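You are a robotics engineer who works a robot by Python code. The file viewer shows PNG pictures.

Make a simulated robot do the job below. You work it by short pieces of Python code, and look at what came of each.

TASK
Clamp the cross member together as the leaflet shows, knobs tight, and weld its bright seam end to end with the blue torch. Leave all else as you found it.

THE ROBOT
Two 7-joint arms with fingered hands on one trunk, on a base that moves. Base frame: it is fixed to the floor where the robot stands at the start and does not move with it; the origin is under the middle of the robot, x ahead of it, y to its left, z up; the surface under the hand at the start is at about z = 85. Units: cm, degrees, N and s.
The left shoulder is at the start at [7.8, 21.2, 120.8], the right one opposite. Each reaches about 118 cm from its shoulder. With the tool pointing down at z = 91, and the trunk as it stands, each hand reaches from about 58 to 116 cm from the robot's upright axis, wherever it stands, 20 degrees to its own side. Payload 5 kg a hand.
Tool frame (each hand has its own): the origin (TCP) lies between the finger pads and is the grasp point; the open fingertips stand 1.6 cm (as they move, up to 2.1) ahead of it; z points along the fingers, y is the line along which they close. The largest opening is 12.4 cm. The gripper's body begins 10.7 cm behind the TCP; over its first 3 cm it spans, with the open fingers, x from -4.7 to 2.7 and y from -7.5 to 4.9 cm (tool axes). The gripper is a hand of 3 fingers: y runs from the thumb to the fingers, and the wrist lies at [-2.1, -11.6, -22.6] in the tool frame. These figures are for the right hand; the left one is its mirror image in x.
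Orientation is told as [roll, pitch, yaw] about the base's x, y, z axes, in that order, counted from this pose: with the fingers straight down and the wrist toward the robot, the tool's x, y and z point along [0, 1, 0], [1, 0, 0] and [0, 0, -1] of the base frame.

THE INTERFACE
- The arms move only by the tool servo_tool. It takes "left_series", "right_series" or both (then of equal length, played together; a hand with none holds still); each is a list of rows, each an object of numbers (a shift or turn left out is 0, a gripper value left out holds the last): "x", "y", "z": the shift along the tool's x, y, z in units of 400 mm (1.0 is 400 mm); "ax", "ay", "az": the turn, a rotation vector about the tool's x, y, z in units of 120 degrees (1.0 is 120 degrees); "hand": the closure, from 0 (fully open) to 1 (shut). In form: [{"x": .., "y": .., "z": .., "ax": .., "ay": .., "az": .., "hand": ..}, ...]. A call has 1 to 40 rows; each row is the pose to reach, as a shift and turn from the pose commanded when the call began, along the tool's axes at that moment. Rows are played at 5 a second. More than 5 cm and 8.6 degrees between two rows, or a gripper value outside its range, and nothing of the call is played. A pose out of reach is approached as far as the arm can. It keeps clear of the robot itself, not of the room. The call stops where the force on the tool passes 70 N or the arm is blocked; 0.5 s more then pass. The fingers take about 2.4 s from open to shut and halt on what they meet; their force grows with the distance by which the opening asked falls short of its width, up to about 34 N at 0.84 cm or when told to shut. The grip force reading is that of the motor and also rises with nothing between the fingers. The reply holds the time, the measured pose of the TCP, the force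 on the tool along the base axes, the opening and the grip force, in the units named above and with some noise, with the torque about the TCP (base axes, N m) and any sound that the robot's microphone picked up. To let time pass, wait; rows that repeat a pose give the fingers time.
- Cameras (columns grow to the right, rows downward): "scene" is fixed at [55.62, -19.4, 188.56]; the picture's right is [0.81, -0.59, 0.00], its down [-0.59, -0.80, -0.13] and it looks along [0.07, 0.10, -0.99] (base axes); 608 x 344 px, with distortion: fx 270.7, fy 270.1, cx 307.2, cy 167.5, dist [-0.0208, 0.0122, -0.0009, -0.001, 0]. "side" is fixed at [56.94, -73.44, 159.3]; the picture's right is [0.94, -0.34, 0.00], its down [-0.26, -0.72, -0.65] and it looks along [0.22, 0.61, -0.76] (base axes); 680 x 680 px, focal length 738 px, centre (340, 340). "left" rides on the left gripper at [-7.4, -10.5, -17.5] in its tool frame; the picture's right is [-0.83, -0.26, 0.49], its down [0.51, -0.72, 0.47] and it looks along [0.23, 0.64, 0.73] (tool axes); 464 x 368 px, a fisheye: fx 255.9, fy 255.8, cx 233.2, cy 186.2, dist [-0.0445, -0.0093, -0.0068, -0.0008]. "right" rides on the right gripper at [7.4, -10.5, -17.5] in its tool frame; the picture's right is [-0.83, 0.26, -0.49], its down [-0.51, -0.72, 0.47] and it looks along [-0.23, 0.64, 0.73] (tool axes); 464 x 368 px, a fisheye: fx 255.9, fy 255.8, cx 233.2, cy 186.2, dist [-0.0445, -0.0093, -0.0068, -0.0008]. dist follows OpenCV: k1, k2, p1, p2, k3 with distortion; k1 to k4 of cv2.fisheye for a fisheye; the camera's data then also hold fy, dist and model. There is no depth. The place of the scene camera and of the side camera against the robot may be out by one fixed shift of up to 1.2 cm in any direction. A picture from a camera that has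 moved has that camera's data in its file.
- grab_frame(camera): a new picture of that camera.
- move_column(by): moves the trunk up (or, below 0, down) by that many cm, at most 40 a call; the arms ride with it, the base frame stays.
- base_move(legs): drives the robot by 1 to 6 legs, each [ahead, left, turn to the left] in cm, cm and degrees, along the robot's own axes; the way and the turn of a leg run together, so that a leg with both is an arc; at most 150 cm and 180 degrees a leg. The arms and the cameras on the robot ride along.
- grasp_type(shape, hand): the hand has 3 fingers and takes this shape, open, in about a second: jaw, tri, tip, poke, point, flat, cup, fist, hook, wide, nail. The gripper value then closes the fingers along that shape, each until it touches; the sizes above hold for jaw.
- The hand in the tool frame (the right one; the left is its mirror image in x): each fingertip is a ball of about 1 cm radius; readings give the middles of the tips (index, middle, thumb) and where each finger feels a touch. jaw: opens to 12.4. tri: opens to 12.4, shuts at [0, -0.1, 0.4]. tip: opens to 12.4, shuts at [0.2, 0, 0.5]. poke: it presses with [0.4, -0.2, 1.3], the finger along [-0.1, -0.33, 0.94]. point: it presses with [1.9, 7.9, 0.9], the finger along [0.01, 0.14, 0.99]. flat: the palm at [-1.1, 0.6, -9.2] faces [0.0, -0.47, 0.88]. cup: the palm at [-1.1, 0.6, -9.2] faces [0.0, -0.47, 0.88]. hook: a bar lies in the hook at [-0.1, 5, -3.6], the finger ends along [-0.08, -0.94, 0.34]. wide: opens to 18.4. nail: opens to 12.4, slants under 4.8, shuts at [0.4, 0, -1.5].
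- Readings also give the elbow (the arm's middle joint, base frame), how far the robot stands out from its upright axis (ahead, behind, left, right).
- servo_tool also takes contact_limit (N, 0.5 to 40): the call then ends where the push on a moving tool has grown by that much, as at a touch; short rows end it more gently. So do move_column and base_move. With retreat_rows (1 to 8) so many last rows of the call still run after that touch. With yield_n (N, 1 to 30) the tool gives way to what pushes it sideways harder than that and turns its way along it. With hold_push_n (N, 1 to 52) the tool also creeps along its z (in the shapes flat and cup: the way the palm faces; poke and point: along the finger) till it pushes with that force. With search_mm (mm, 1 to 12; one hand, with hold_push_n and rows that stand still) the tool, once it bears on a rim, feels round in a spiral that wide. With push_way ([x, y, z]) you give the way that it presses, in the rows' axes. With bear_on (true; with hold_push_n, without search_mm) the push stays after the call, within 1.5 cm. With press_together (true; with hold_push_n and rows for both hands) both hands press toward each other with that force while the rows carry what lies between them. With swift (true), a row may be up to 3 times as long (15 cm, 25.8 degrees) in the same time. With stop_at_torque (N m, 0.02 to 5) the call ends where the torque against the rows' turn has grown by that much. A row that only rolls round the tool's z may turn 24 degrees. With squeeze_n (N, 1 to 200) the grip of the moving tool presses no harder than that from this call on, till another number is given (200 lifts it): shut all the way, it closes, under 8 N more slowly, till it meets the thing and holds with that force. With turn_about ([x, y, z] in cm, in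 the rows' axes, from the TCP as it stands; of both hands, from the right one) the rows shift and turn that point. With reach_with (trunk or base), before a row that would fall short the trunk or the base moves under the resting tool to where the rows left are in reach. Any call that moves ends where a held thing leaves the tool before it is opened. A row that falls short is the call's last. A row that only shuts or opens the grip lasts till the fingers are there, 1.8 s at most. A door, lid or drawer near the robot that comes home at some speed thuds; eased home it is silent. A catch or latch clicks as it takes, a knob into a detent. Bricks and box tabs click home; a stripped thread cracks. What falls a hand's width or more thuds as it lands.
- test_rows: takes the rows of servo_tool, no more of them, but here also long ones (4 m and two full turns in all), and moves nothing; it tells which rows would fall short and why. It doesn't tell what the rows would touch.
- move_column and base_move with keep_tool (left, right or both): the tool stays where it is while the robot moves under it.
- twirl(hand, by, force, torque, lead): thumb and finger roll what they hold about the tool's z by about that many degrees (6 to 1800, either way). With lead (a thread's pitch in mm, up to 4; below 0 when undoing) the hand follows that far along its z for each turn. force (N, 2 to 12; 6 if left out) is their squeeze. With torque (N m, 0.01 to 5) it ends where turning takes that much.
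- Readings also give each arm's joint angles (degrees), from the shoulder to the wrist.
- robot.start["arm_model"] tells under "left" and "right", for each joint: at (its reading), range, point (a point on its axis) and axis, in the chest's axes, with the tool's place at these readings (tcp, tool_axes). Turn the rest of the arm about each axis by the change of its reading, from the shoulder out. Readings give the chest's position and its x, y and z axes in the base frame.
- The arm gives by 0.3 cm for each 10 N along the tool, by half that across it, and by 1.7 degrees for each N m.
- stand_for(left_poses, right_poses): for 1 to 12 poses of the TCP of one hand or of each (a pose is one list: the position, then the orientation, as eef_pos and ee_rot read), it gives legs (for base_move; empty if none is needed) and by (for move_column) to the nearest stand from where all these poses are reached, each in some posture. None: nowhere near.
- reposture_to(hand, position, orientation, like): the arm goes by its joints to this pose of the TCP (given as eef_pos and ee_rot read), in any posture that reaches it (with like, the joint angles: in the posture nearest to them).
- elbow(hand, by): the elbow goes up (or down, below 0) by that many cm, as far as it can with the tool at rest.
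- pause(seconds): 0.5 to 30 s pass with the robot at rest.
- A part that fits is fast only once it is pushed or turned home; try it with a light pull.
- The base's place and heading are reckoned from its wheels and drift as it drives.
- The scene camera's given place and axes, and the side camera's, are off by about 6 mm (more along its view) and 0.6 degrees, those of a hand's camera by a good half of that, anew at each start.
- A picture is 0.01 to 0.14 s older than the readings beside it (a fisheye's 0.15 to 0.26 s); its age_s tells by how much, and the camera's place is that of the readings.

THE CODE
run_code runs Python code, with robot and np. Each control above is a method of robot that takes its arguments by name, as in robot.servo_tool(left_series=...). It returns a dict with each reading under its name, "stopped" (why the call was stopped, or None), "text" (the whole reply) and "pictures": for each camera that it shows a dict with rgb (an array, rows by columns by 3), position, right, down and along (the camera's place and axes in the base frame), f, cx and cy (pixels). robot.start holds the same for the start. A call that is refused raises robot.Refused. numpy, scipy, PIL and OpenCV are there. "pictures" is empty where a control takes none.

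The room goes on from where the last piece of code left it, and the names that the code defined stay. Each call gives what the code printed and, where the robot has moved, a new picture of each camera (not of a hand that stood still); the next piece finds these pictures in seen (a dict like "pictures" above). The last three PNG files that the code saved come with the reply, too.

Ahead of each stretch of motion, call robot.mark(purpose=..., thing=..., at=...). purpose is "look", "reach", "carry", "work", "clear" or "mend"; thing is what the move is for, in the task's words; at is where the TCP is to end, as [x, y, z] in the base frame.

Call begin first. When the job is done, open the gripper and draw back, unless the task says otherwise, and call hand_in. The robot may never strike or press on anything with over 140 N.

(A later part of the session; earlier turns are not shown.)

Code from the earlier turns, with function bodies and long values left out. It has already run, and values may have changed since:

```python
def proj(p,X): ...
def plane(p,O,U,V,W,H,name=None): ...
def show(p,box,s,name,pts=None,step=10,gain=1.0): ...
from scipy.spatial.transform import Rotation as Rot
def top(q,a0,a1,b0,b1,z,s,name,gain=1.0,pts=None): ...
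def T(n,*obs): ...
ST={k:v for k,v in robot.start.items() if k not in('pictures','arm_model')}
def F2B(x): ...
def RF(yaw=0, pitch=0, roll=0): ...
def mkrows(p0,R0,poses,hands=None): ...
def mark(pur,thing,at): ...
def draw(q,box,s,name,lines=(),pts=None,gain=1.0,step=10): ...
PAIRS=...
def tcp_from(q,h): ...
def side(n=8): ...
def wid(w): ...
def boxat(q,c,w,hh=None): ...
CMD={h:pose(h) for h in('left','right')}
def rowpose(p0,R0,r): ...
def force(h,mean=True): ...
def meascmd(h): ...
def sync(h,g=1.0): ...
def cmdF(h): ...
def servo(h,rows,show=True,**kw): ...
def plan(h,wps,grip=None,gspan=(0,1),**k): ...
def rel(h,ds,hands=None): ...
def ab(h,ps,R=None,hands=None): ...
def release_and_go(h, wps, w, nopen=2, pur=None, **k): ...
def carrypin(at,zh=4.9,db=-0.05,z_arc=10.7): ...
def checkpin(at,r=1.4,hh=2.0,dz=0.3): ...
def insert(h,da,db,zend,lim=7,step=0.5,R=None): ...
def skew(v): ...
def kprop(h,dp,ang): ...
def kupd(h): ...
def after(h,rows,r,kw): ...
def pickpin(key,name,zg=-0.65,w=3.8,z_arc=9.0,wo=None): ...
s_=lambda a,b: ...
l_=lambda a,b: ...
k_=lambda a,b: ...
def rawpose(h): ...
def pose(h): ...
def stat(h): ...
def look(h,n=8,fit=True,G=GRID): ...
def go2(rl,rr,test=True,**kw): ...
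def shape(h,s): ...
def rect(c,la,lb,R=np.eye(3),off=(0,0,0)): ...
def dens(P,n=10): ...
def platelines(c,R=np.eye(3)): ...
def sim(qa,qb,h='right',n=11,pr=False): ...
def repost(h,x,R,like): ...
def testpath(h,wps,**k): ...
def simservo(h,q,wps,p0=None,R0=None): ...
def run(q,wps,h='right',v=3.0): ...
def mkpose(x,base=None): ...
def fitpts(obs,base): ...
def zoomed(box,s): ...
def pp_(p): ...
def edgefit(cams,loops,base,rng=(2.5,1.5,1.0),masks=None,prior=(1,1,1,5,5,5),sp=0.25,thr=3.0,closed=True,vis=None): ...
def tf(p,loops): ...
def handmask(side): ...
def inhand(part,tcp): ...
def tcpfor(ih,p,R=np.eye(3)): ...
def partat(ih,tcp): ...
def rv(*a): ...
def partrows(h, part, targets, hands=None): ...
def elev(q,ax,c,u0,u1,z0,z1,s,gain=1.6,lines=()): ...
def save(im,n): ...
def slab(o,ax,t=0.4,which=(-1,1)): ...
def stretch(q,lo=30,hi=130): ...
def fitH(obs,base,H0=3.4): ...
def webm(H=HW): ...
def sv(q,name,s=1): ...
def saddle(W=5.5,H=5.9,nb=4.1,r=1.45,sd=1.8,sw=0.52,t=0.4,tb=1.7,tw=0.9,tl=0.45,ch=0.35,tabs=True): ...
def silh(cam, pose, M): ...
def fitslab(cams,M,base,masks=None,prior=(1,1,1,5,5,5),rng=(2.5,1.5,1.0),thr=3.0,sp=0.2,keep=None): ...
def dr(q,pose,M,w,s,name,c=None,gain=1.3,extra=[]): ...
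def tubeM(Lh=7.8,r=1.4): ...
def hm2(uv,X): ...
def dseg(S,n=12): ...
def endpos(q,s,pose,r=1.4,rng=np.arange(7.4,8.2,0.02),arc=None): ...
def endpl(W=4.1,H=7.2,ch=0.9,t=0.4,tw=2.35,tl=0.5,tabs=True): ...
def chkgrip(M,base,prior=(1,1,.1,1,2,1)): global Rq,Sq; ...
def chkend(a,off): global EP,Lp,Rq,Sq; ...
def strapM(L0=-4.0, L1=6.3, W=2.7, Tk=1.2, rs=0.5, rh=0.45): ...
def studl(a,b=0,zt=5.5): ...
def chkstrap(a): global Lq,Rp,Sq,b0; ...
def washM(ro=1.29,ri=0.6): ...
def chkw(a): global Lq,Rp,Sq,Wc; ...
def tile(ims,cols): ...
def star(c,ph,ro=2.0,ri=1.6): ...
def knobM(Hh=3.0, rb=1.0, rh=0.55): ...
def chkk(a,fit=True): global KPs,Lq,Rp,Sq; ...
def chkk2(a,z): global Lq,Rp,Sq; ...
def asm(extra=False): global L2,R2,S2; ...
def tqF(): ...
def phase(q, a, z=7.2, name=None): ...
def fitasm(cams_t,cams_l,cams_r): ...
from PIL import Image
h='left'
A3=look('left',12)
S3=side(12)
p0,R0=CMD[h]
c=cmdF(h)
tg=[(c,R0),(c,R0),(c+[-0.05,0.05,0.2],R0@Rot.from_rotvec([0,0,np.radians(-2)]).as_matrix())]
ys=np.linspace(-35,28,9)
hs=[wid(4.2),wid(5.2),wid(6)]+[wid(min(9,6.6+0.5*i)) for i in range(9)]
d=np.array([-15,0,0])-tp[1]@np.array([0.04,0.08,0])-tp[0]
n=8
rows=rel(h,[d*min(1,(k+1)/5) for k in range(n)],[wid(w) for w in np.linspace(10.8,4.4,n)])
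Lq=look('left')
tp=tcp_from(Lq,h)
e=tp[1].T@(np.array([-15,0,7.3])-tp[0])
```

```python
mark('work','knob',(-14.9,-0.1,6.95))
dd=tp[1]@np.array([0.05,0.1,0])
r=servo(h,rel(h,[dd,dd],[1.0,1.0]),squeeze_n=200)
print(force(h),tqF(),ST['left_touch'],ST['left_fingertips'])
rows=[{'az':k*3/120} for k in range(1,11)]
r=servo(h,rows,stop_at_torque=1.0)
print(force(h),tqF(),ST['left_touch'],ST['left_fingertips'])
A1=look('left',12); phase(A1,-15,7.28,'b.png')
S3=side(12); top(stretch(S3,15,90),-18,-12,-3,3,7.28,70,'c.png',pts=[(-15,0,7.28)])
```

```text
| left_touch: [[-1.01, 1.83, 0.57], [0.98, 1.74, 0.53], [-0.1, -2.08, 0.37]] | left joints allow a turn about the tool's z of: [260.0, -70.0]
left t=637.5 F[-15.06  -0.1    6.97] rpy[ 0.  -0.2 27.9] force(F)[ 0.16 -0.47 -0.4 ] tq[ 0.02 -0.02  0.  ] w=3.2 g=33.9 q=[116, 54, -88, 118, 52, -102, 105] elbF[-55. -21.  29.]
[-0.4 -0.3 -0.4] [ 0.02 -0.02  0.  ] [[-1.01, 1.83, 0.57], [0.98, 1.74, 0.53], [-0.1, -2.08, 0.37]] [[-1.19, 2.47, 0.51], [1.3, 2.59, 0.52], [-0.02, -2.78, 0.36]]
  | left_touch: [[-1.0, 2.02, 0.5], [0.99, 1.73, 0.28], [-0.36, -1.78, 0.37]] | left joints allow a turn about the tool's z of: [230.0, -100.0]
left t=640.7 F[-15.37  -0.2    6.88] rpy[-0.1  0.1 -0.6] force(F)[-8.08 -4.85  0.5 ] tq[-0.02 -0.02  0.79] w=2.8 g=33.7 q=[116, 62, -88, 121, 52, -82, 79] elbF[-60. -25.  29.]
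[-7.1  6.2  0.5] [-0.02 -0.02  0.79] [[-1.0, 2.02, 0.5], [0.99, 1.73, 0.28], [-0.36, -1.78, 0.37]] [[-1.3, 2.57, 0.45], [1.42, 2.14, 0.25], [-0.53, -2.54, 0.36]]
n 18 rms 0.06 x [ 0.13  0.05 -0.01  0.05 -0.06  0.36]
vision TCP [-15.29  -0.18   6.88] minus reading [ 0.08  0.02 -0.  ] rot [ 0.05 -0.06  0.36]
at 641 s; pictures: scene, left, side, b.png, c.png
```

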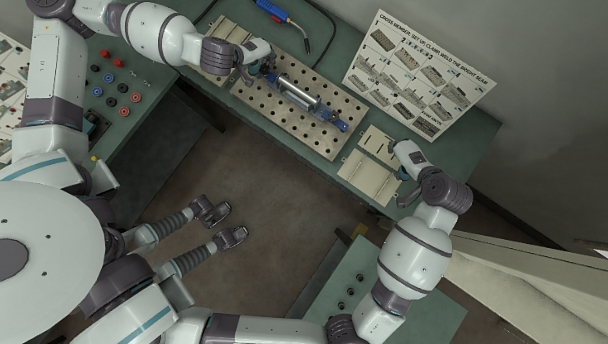

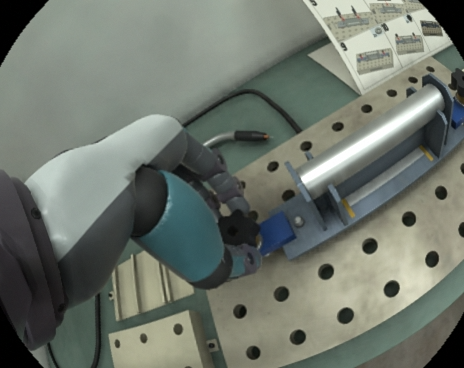

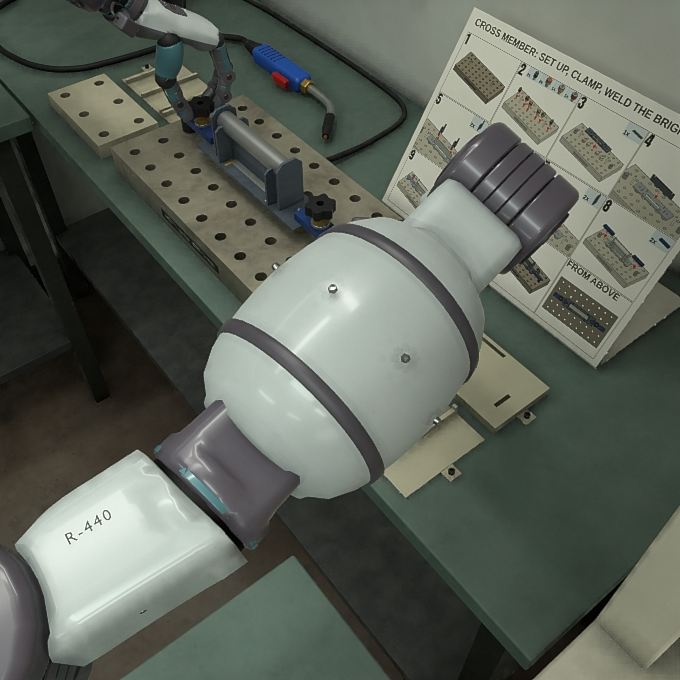

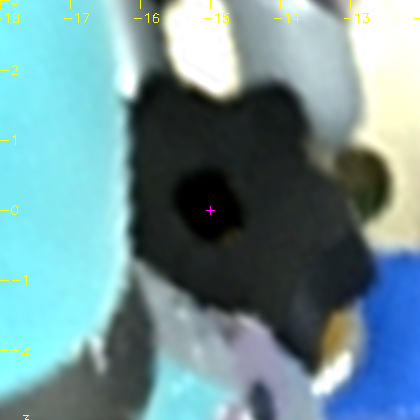

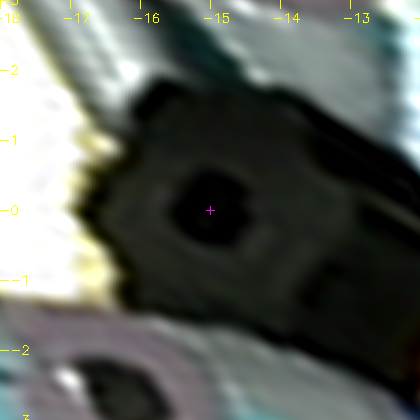

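```python
print(len(PAIRS['left']),len(PAIRS['right']))
TC=np.array([-24,22,-3.5])
def info(q,X):
    d=X-q['position']; u=proj(q,X); return np.round(np.linalg.norm(d),1),np.round(u).astype(int)
for hh in('left','right'):
    for i,(q,rp) in enumerate(PAIRS[hh]):
        print(hh,i,np.round(q['position'],0),info(q,np.array([-30,24,-3.5])),info(q,np.array([-9,18,-4.])))
```

```text
. -5. 24.] (np.float64(50.7), array([ 766, 2688])) (np.float64(37.8), array([263, 458]))
left 53 [24. -9. 25.] (np.float64(69.4), array([ 92, 213])) (np.float64(51.6), array([144, 207]))
left 54 [24. -9. 25.] (np.float64(69.4), array([ 94, 211])) (np.float64(51.6), array([146, 205]))
left 55 [24. -9. 25.] (np.float64(69.5), array([ 94, 210])) (np.float64(51.6), array([146, 205]))
left 56 [ 18. -12.  25.] (np.float64(66.9), array([ 75, 304])) (np.float64(50.1), array([124, 276]))
left 57 [ 14. -13.  25.] (np.float64(64.5), array([ 80, 365])) (np.float64(48.5), array([122, 325]))
left 58 [ -4. -10.  27.] (np.float64(52.4), array([154, 206])) (np.float64(42.0), array([253, 170]))
left 59 [ -4. -10.  27.] (np.float64(52.4), array([154, 206])) (np.float64(42.0), array([253, 170]))
left 60 [ -1. -10.  27.] (np.float64(53.9), array([159, 190])) (np.float64(42.5), array([255, 164]))
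left 61 [-5. -8. 27.] (np.float64(50.8), array([204, 151])) (np.float64(40.6), array([314, 144]))
left 62 [-4. -8. 26.] (np.float64(50.6), array([200, 149])) (np.float64(40.1), array([310, 142]))
left 63 [-5. -8. 25.] (np.float64(50.0), array([199, 146])) (np.float64(39.4), array([310, 138]))
left 64 [-5. -8. 25.] (np.float64(49.8), array([198, 145])) (np.float64(39.3), array([309, 137]))
left 65 [ -4. -10.  26.] (np.float64(52.0), array([169, 174])) (np.float64(41.5), array([272, 147]))
left 66 [-4. -7. 25.] (np.float64(49.6), array([199, 143])) (np.float64(38.7), array([311, 139]))
left 67 [-4. -7. 25.] (np.float64(49.4), array([202, 140])) (np.float64(38.6), array([314, 136]))
left 68 [-4. -7. 25.] (np.float64(49.4), array([202, 140])) (np.float64(38.6), array([314, 136]))
left 69 [ -9. -12.  25.] (np.float64(50.0), array([158, 193])) (np.float64(41.3), array([261, 146]))
left 70 [-12. -13.  25.] (np.float64(49.7), array([139, 230])) (np.float64(42.3), array([232, 162]))
left 71 [-17. -13.  25.] (np.float64(48.8), array([125, 283])) (np.float64(43.3), array([198, 192]))
left 72 [-3. -6. 27.] (np.float64(50.4), array([218, 139])) (np.float64(39.6), array([328, 147]))
left 73 [-3. -6. 25.] (np.float64(49.3), array([212, 132])) (np.float64(38.1), array([323, 137]))
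left 74 [ -8. -11.  25.] (np.float64(50.1), array([163, 182])) (np.float64(40.9), array([269, 142]))
right 0 [ 39. -56.  31.] (np.float64(110.8), array([29,  1])) (np.float64(94.6), array([54,  7]))
right 1 [ 31. -22.  15.] (np.float64(78.9), array([ 54, -21])) (np.float64(59.9), array([78, -8]))
right 2 [ 31. -22.  14.] (np.float64(78.7), array([ 52, -20])) (np.float64(59.7), array([76, -7]))
right 3 [ 35. -33.  31.] (np.float64(92.9), array([61,  6])) (np.float64(75.7), array([85, 27]))
right 4 [ 23. -29.  33.] (np.float64(82.8), array([69, 23])) (np.float64(67.3), array([102,  54]))
right 5 [ 26. -35.  30.] (np.float64(87.5), array([80,  7])) (np.float64(71.6), array([112,  33]))
right 6 [-11. -10.  21.] (np.float64(45.7), array([113,  17])) (np.float64(37.4), array([185, 111]))
right 7 [-12. -10.  18.] (np.float64(44.3), array([121,   2])) (np.float64(36.0), array([192, 101]))
right 8 [31. -3. 26.] (np.float64(73.0), array([-1, 36])) (np.float64(54.3), array([ 7, 70]))
right 9 [ -7. -10.  24.] (np.float64(49.7), array([104,  58])) (np.float64(40.1), array([181, 134]))
right 10 [ -7. -10.  24.] (np.float64(49.7), array([104,  58])) (np.float64(40.1), array([181, 134]))
right 11 [ -8. -11.  23.] (np.float64(49.0), array([102,  57])) (np.float64(39.4), array([182, 133]))
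right 12 [ -8. -11.  23.] (np.float64(49.0), array([102,  57])) (np.float64(39.4), array([182, 133]))
right 13 [ -8. -11.  23.] (np.float64(49.1), array([102,  58])) (np.float64(39.5), array([182, 134]))
right 14 [ -8. -10.  22.] (np.float64(48.6), array([98, 55])) (np.float64(38.9), array([180, 130]))
right 15 [ -8. -10.  22.] (np.float64(48.6), array([98, 55])) (np.float64(38.9), array([180, 130]))
right 16 [23. -7. 24.] (np.float64(67.3), array([20, 27])) (np.float64(49.4), array([42, 64]))
right 17 [23. -8. 19.] (np.float64(65.3), array([26,  9])) (np.float64(46.6), array([47, 39]))
right 18 [-14. -11.  30.] (np.float64(50.8), array([122,  93])) (np.float64(44.6), array([201, 172]))
right 19 [-13. -10.  25.] (np.float64(47.7), array([129,  75])) (np.float64(40.9), array([215, 157]))
right 20 [28. -7. 19.] (np.float64(69.9), array([18,  9])) (np.float64(50.6), array([31, 34]))
right 21 [ -1. -10.  30.] (np.float64(55.7), array([78, 68])) (np.float64(44.6), array([140, 136]))
right 22 [ -1. -10.  30.] (np.float64(55.7), array([78, 68])) (np.float64(44.6), array([140, 136]))
right 23 [ -1. -11.  27.] (np.float64(54.2), array([77, 59])) (np.float64(42.6), array([143, 125]))
right 24 [ -1. -10.  25.] (np.float64(53.4), array([81, 52])) (np.float64(41.5), array([148, 118]))
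right 25 [ 31. -14.  17.] (np.float64(75.2), array([34, -7])) (np.float64(55.9), array([51, 10]))
right 26 [ -7. -10.  28.] (np.float64(52.1), array([101,  72])) (np.float64(43.0), array([174, 146]))
right 27 [ -8. -10.  26.] (np.float64(50.3), array([102,  65])) (np.float64(41.1), array([179, 140]))
right 28 [ -8. -10.  26.] (np.float64(50.4), array([101,  64])) (np.float64(41.2), array([178, 140]))
right 29 [34. -8. 20.] (np.float64(75.1), array([12, 10])) (np.float64(55.4), array([20, 31]))
right 30 [-16. -10.  28.] (np.float64(48.2), array([134,  92])) (np.float64(42.9), array([219, 175]))
right 31 [-16. -10.  26.] (np.float64(47.5), array([131,  83])) (np.float64(41.9), array([218, 166]))
right 32 [-16. -10.  26.] (np.float64(47.5), array([131,  83])) (np.float64(41.9), array([218, 166]))
right 33 [40. -8. 21.] (np.float64(80.5), array([ 6, 13])) (np.float64(60.6), array([ 9, 32]))
right 34 [  2. -11.  28.] (np.float64(56.7), array([72, 56])) (np.float64(44.3), array([130, 119]))
right 35 [  2. -11.  26.] (np.float64(55.8), array([80, 59])) (np.float64(43.2), array([141, 122]))
right 36 [  1. -11.  26.] (np.float64(55.4), array([80, 54])) (np.float64(42.8), array([140, 118]))
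right 37 [ 43. -16.  30.] (np.float64(89.5), array([199,  29])) (np.float64(70.6), array([200,  62]))
right 38 [ 43. -16.  30.] (np.float64(89.4), array([199,  28])) (np.float64(70.5), array([200,  62]))
right 39 [ 43. -16.  30.] (np.float64(89.4), array([199,  28])) (np.float64(70.5), array([200,  62]))
right 40 [ 43. -16.  30.] (np.float64(89.4), array([199,  29])) (np.float64(70.5), array([200,  62]))
right 41 [ 43. -16.  30.] (np.float64(89.5), array([199,  28])) (np.float64(70.5), array([200,  62]))
right 42 [ 43. -16.  30.] (np.float64(89.4), array([199,  28])) (np.float64(70.5), array([200,  62]))
right 43 [ 43. -16.  30.] (np.float64(89.4), array([199,  29])) (np.float64(70.5), array([200,  62]))
right 44 [ 43. -16.  30.] (np.float64(89.5), array([199,  29])) (np.float64(70.5), array([200,  62]))
right 45 [ 43. -16.  30.] (np.float64(89.5), array([199,  29])) (np.float64(70.5), array([200,  62]))
right 46 [ 43. -16.  30.] (np.float64(89.4), array([199,  29])) (np.float64(70.5), array([200,  62]))
right 47 [ 43. -16.  30.] (np.float64(89.4), array([199,  29])) (np.float64(70.5), array([200,  62]))
right 48 [ 43. -16.  30.] (np.float64(89.5), array([199,  29])) (np.float64(70.5), array([200,  62]))
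right 49 [ 43. -16.  30.] (np.float64(89.5), array([199,  29])) (np.float64(70.5), array([200,  62]))
right 50 [ 43. -15.  30.] (np.float64(89.4), array([199,  28])) (np.float64(70.4), array([200,  62]))
right 51 [ 43. -16.  30.] (np.float64(89.4), array([199,  29])) (np.float64(70.5), array([200,  62]))
right 52 [ 43. -16.  30.] (np.float64(89.5), array([199,  29])) (np.float64(70.5), array([200,  62]))
right 53 [ 43. -16.  30.] (np.float64(89.5), array([199,  29])) (np.float64(70.5), array([200,  62]))
right 54 [ 43. -16.  30.] (np.float64(89.5), array([199,  29])) (np.float64(70.5), array([200,  62]))
right 55 [ 43. -16.  30.] (np.float64(89.4), array([199,  29])) (np.float64(70.5), array([200,  62]))
right 56 [ 43. -16.  30.] (np.float64(89.5), array([199,  29])) (np.float64(70.5), array([200,  62]))
at 641 s; pictures: none, as the robot has not moved
```

```python
for hh in('left',):
    for i,(q,rp) in enumerate(PAIRS[hh][:53]):
        a,u=info(q,np.array([-30,24,-3.5])); b,v=info(q,np.array([-9,18,-4.]))
        if min(a,b)<42: print(hh,i,np.round(q['position'],0),a,u,b,v)
S3=side(32)
draw(S3,(235,25,345,150),9,'a.png',gain=1.4)
q=PAIRS['left'][72][0]; draw(q,(175,105,345,165),7,'b.png',gain=1.4)
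q=PAIRS['right'][32][0]; draw(q,(95,45,245,190),7,'c.png',gain=1.4)
```

```text
left 5 [  2. -11.  23.] 54.3 [124 203] 41.0 [211 170]
left 7 [ -3. -11.  23.] 51.5 [137 191] 39.8 [235 153]
left 8 [ -3. -11.  22.] 51.1 [133 188] 39.2 [231 148]
left 11 [-12. -11.  23.] 47.4 [176 166] 39.9 [290 122]
left 35 [-36.  -1.  18.] 33.5 [304  99] 39.7 [436  62]
left 39 [-36.  -6.  17.] 37.4 [284  77] 42.3 [410  42]
left 40 [-23.  11.  26.] 32.7 [444 365] 33.8 [272 405]
left 41 [-24.  11.  21.] 28.3 [454 366] 29.8 [258 416]
left 42 [-44.  -3.  17.] 36.7 [116 281] 46.0 [140 158]
left 43 [ -8. -11.  25.] 50.4 [163 182] 41.1 [268 143]
left 44 [ -8. -11.  23.] 49.3 [157 177] 39.7 [264 135]
left 51 [ 1. -5. 24.] 50.7 [ 766 2688] 37.8 [263 458]
left 52 [ 1. -5. 24.] 50.7 [ 766 2688] 37.8 [263 458]
at 641 s; pictures: a.png, b.png, c.png
```

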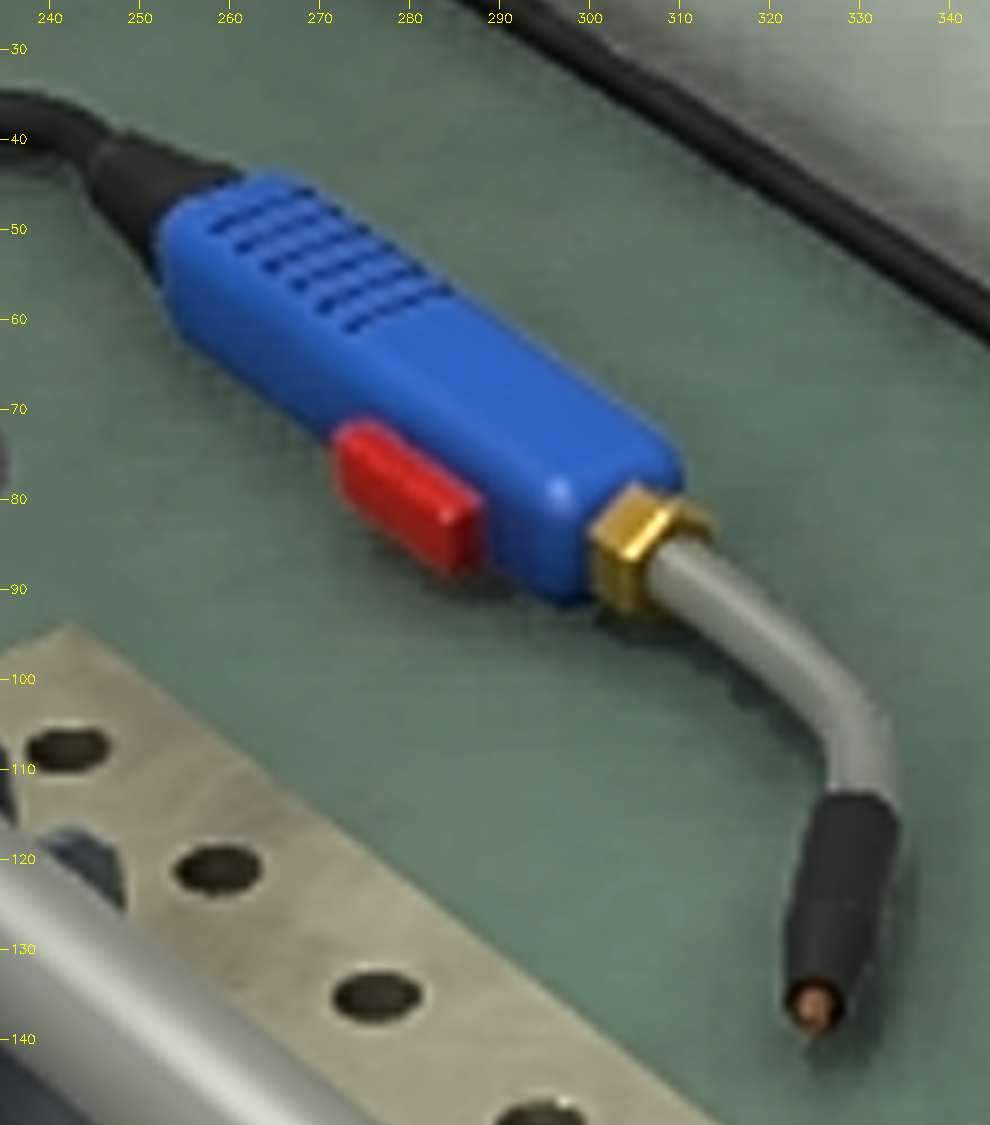

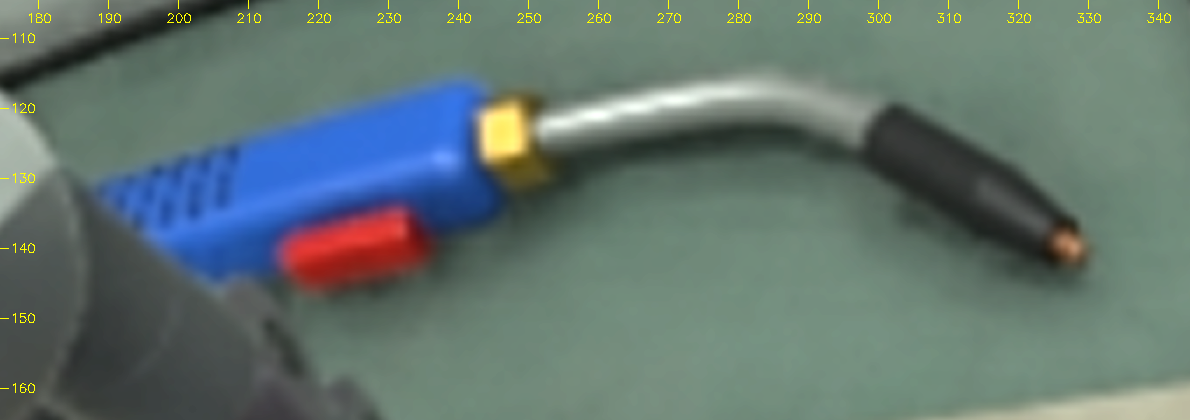

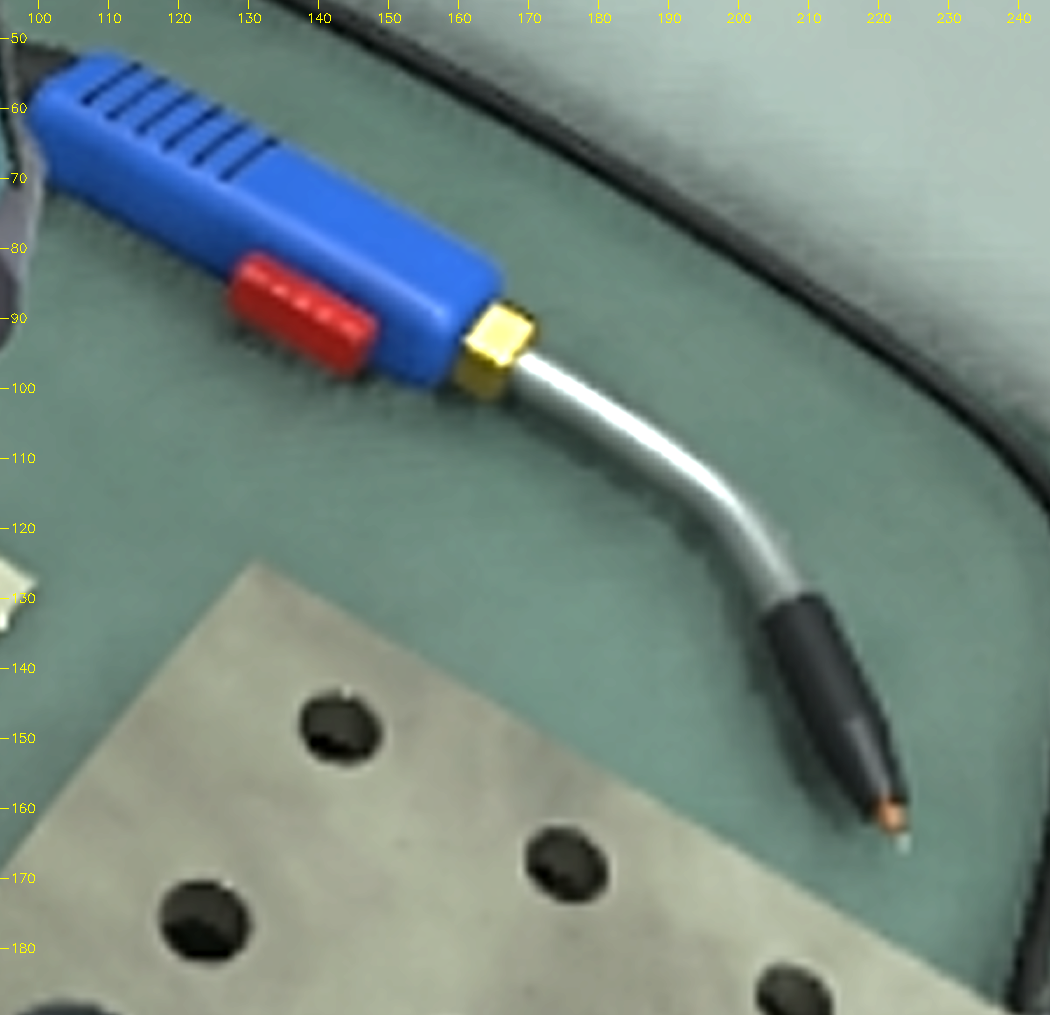

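```python
ims=[]
for i in (35,40,42):
    q=PAIRS['left'][i][0]
    Image.fromarray(np.clip(q['rgb']*1.3,0,255).astype(np.uint8)).resize((1160,920),Image.LANCZOS).save(f'p{i}.png')
```

```text
at 641 s; pictures: p35.png, p40.png, p42.png
```

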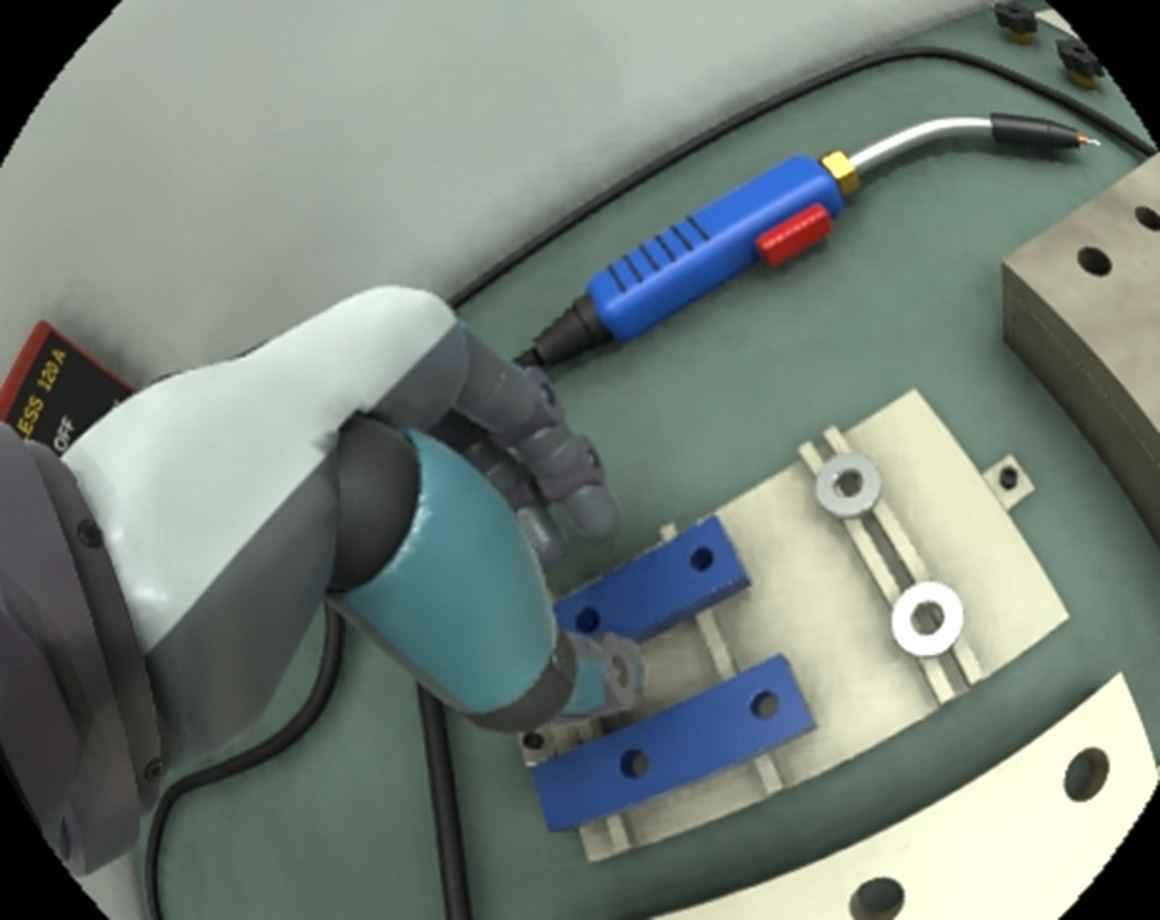

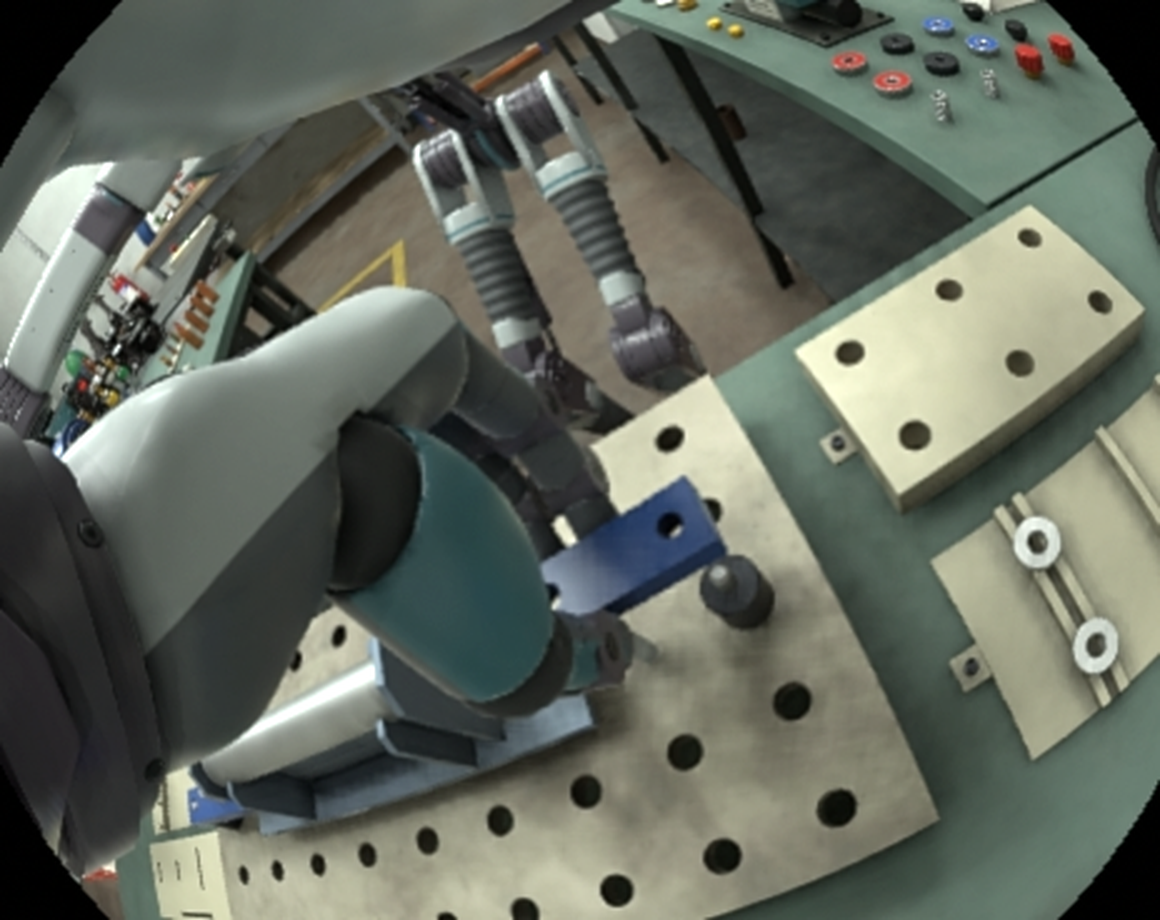

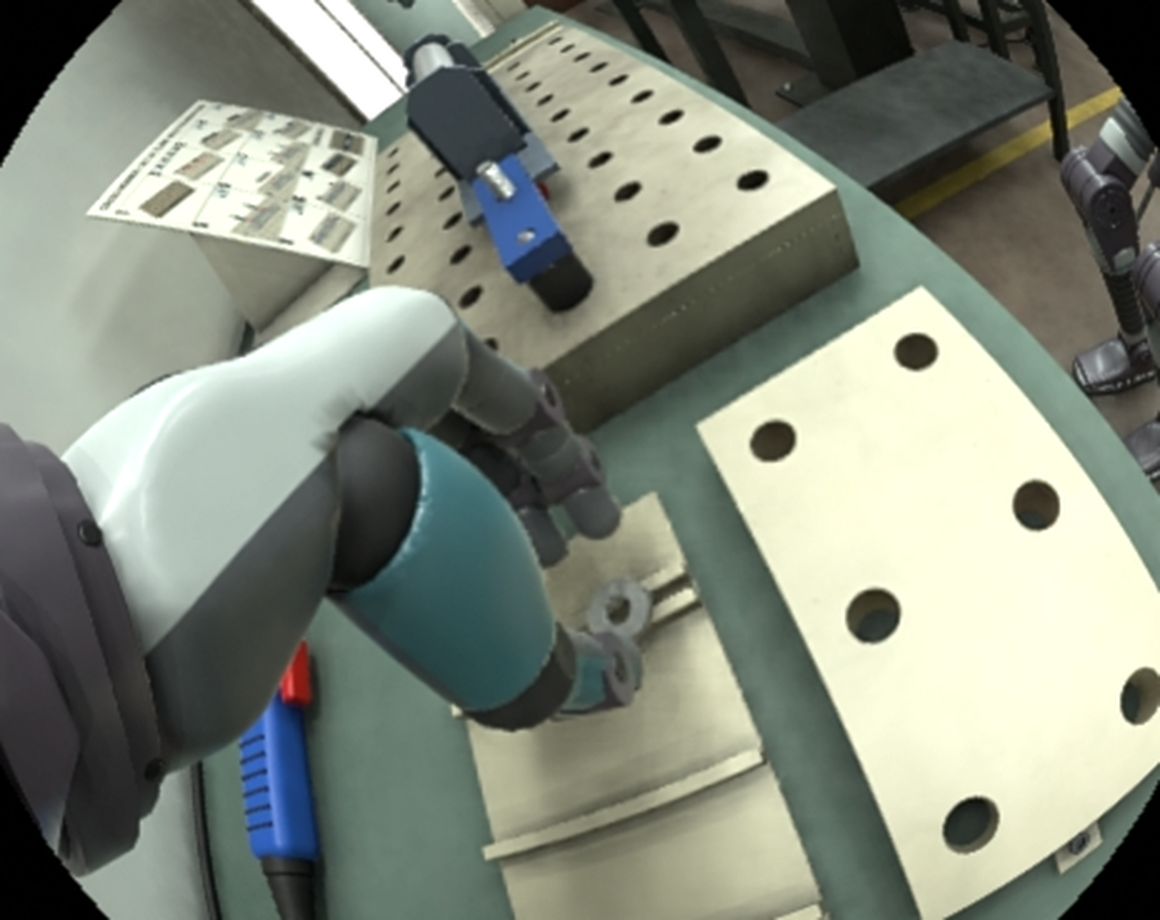

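```python
q35=PAIRS['left'][35][0]; q72=PAIRS['left'][72][0]; r32=PAIRS['right'][32][0]
draw(q35,(200,50,350,150),8,'a.png',gain=1.3)
draw(q35,(320,30,450,90),9,'b.png',gain=1.3)
q=PAIRS['left'][73][0]; draw(q,(20,70,130,175),9,'c.png',gain=1.6)
```

```text
at 641 s; pictures: a.png, b.png, c.png
```

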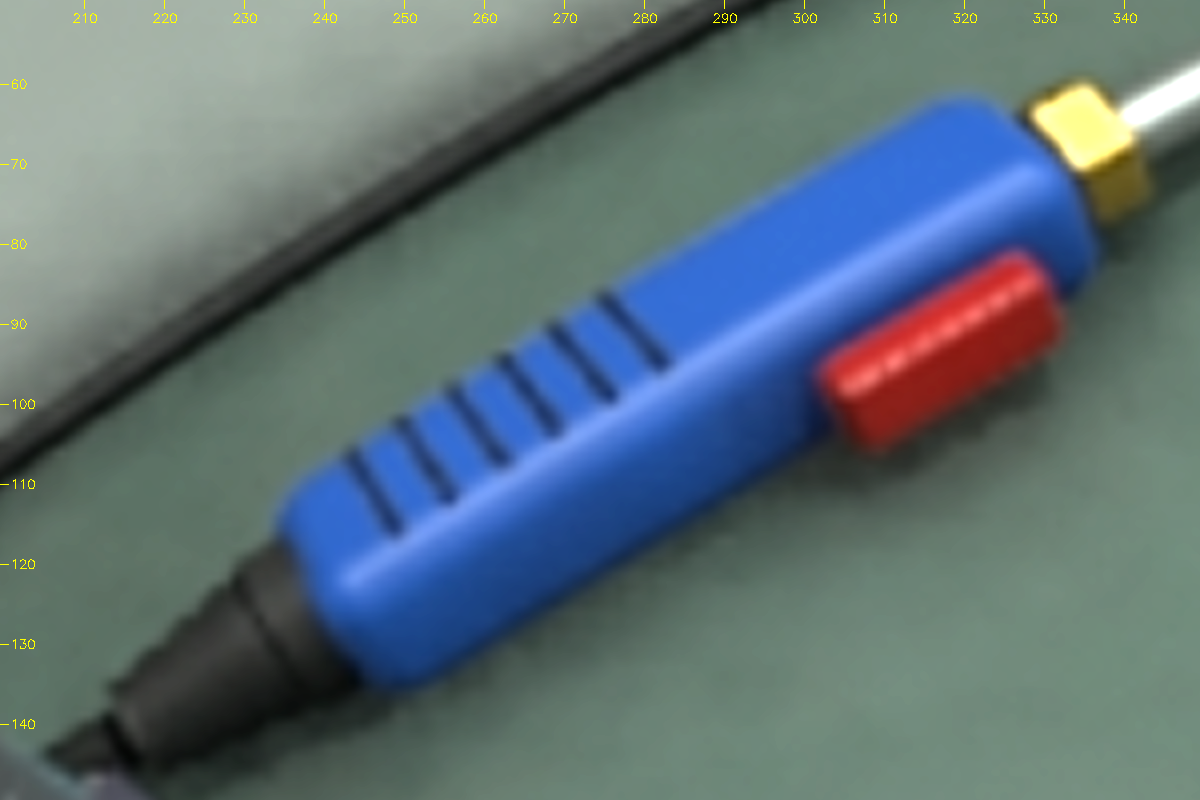

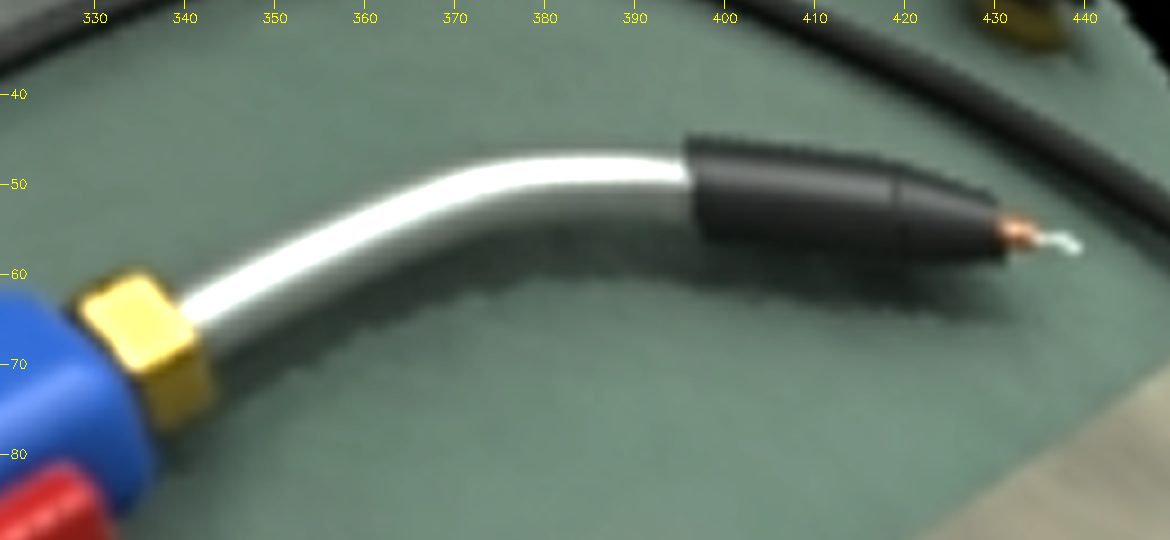

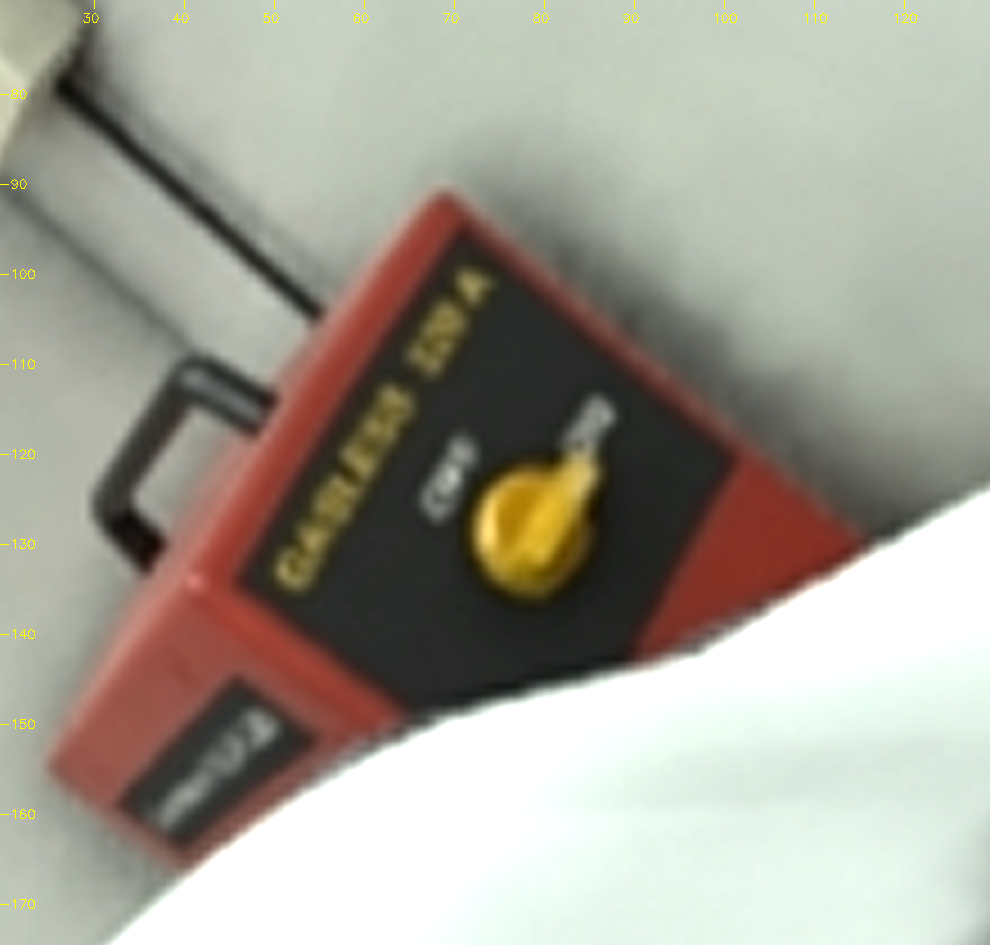

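```python
S4=S3
g1f=T('g1 far',(q35,(243.2,105.7)),(r32,(114.3,53.7)),(S4,(268.8,45.5)))
g1n=T('g1 near',(q35,(249.5,116.3)),(r32,(106.3,59.7)),(S4,(258,50.3)))
g6f=T('g6 far',(q35,(275,86.2)),(r32,(134,64.7)),(S4,(284.5,56.7)))
g6n=T('g6 near',(q35,(283,95.8)),(r32,(126.7,70.3)),(S4,(272.7,61.3)))
cu=T('copper',(q35,(432.8,55.3)),(r32,(221.7,161)),(q72,(327,139.6)),(S4,(324.9,136.2)))
wi=T('wire',(q35,(439.6,57.2)),(r32,(223.7,166)),(q72,(330,142.7)),(S4,(324.3,140)))
nz=T('nozzle rear',(q35,(397,50.3)),(r32,(207.6,131.5)),(q72,(300.5,124)),(S4,(330,115)))
nk=T('neck start',(q35,(341,66.5)),(r32,(169,97.5)),(q72,(251.5,123.8)),(S4,(309,87)))
a_=top(q35,-45,-4,14,30,-3.5,28,None,gain=1.3); b_=top(r32,-45,-4,14,30,-3.5,28,None,gain=1.3)
Image.fromarray(np.vstack([a_,b_])).save('a.png')
```

```text
g1 far [-37.16  27.1   -1.7 ] [array([0.3, 0.4]), array([ 0.1, -0.1]), array([ 0.1, -0.3])]
g1 near [-37.18  24.63  -1.9 ] [array([0.5, 0.5]), array([ 0.1, -0.4]), array([ 0.1, -0.1])]
g6 far [-32.12  27.17  -1.83] [array([0.4, 0.5]), array([ 0.1, -0.2]), array([ 0.1, -0.2])]
g6 near [-32.13  24.57  -1.86] [array([0.6, 0.2]), array([-0.4, -0.1]), array([ 0.3, -0.3])]
copper [-8.87 18.78 -3.24] [array([-0.6, -0.3]), array([0.3, 0.2]), array([0.2, 0. ]), array([-0.5,  0.1])]
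wire [-8.23 17.98 -3.21] [array([-1.6, -0.8]), array([0.3, 0.5]), array([1.5, 0.3]), array([-1.4, -0.3])]
nozzle rear [-13.19  23.1   -3.19] [array([-0.9, -0.4]), array([0.5, 0.3]), array([ 0.1, -0.4]), array([-0.9,  0.6])]
neck start [-22.56  25.56  -3.12] [array([-0.6, -0.3]), array([ 0.2, -0.4]), array([0.6, 0. ]), array([-0.7,  0.4])]
at 641 s; pictures: a.png
```

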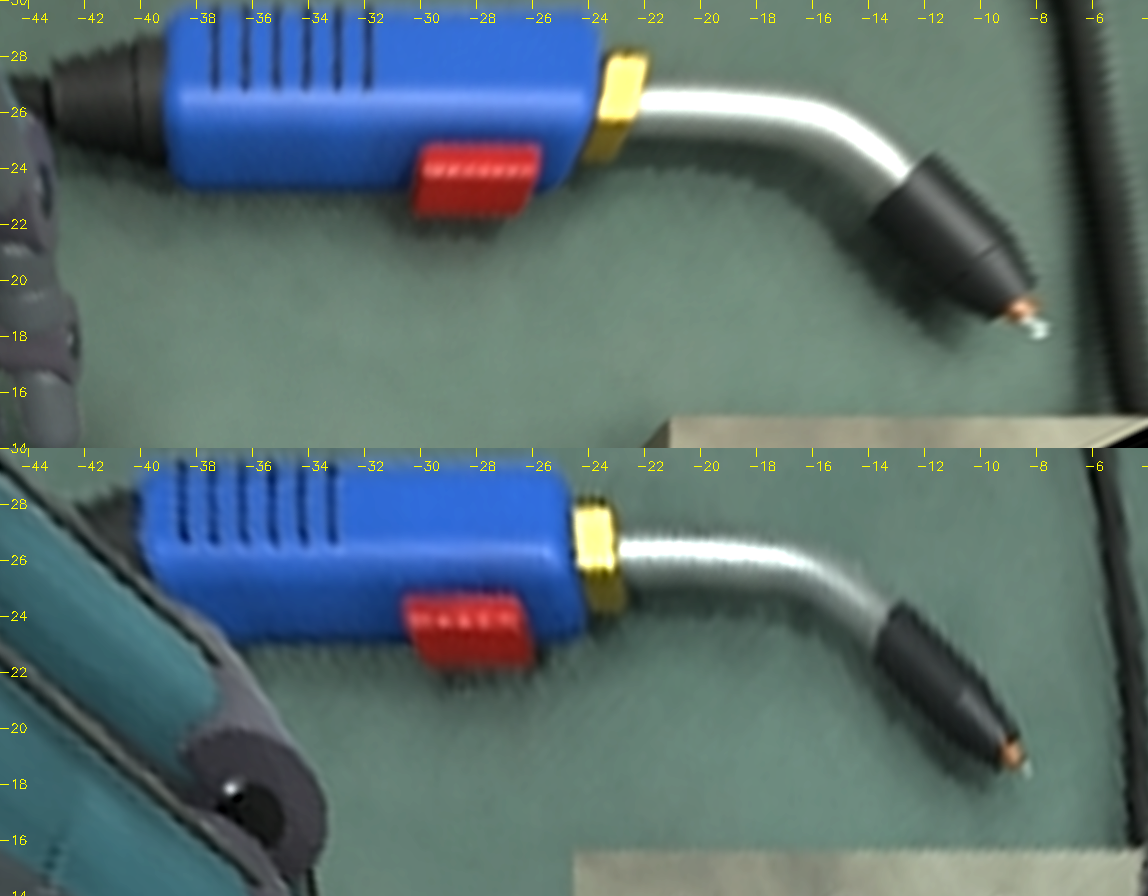

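```python
S5=side(40)
im1=plane(S5,np.array([-12,-12.5,0.]),np.array([24,0,0]),np.array([0,0,-5]),1200,250)
im1=np.clip(im1.astype(float)*2.5,0,255).astype(np.uint8)
ims=[im1]
for hh in('left','right'):
    for i,(q,rp) in enumerate(PAIRS[hh]):
        if q['position'][1]<-20:
            u=proj(q,np.array([0,-12.5,-2.5]))
            if 0<u[0]<464 and 0<u[1]<368:
                print(hh,i,q['position'],u)
                ims.append(np.clip(plane(q,np.array([-12,-12.5,0.]),np.array([24,0,0]),np.array([0,0,-5]),1200,250).astype(float)*2,0,255).astype(np.uint8))
Image.fromarray(np.vstack(ims[:5])).save('a.png')
t=[]
for i in (61,62,63,64,66,67,68,72,73):
    q=PAIRS['left'][i][0]
    X=np.array([-85,25,15.])
    t.append(show(q,(10,120,90,200),5,'x.png',gain=1.6,step=0))
Image.fromarray(np.vstack([np.hstack(t[i:i+3]) for i in (0,3,6)])).save('b.png')
```

```text
left 0 [ 16.6  -21.78  26.01] [214.91 343.46]
right 0 [ 38.59 -56.14  30.51] [16.86 50.54]
right 3 [ 34.82 -33.19  30.6 ] [17.08 93.14]
right 4 [ 22.72 -28.66  32.69] [ 35.96 145.46]
right 5 [ 25.65 -34.54  30.08] [ 47.52 104.34]
at 641 s; pictures: a.png, x.png, b.png
```

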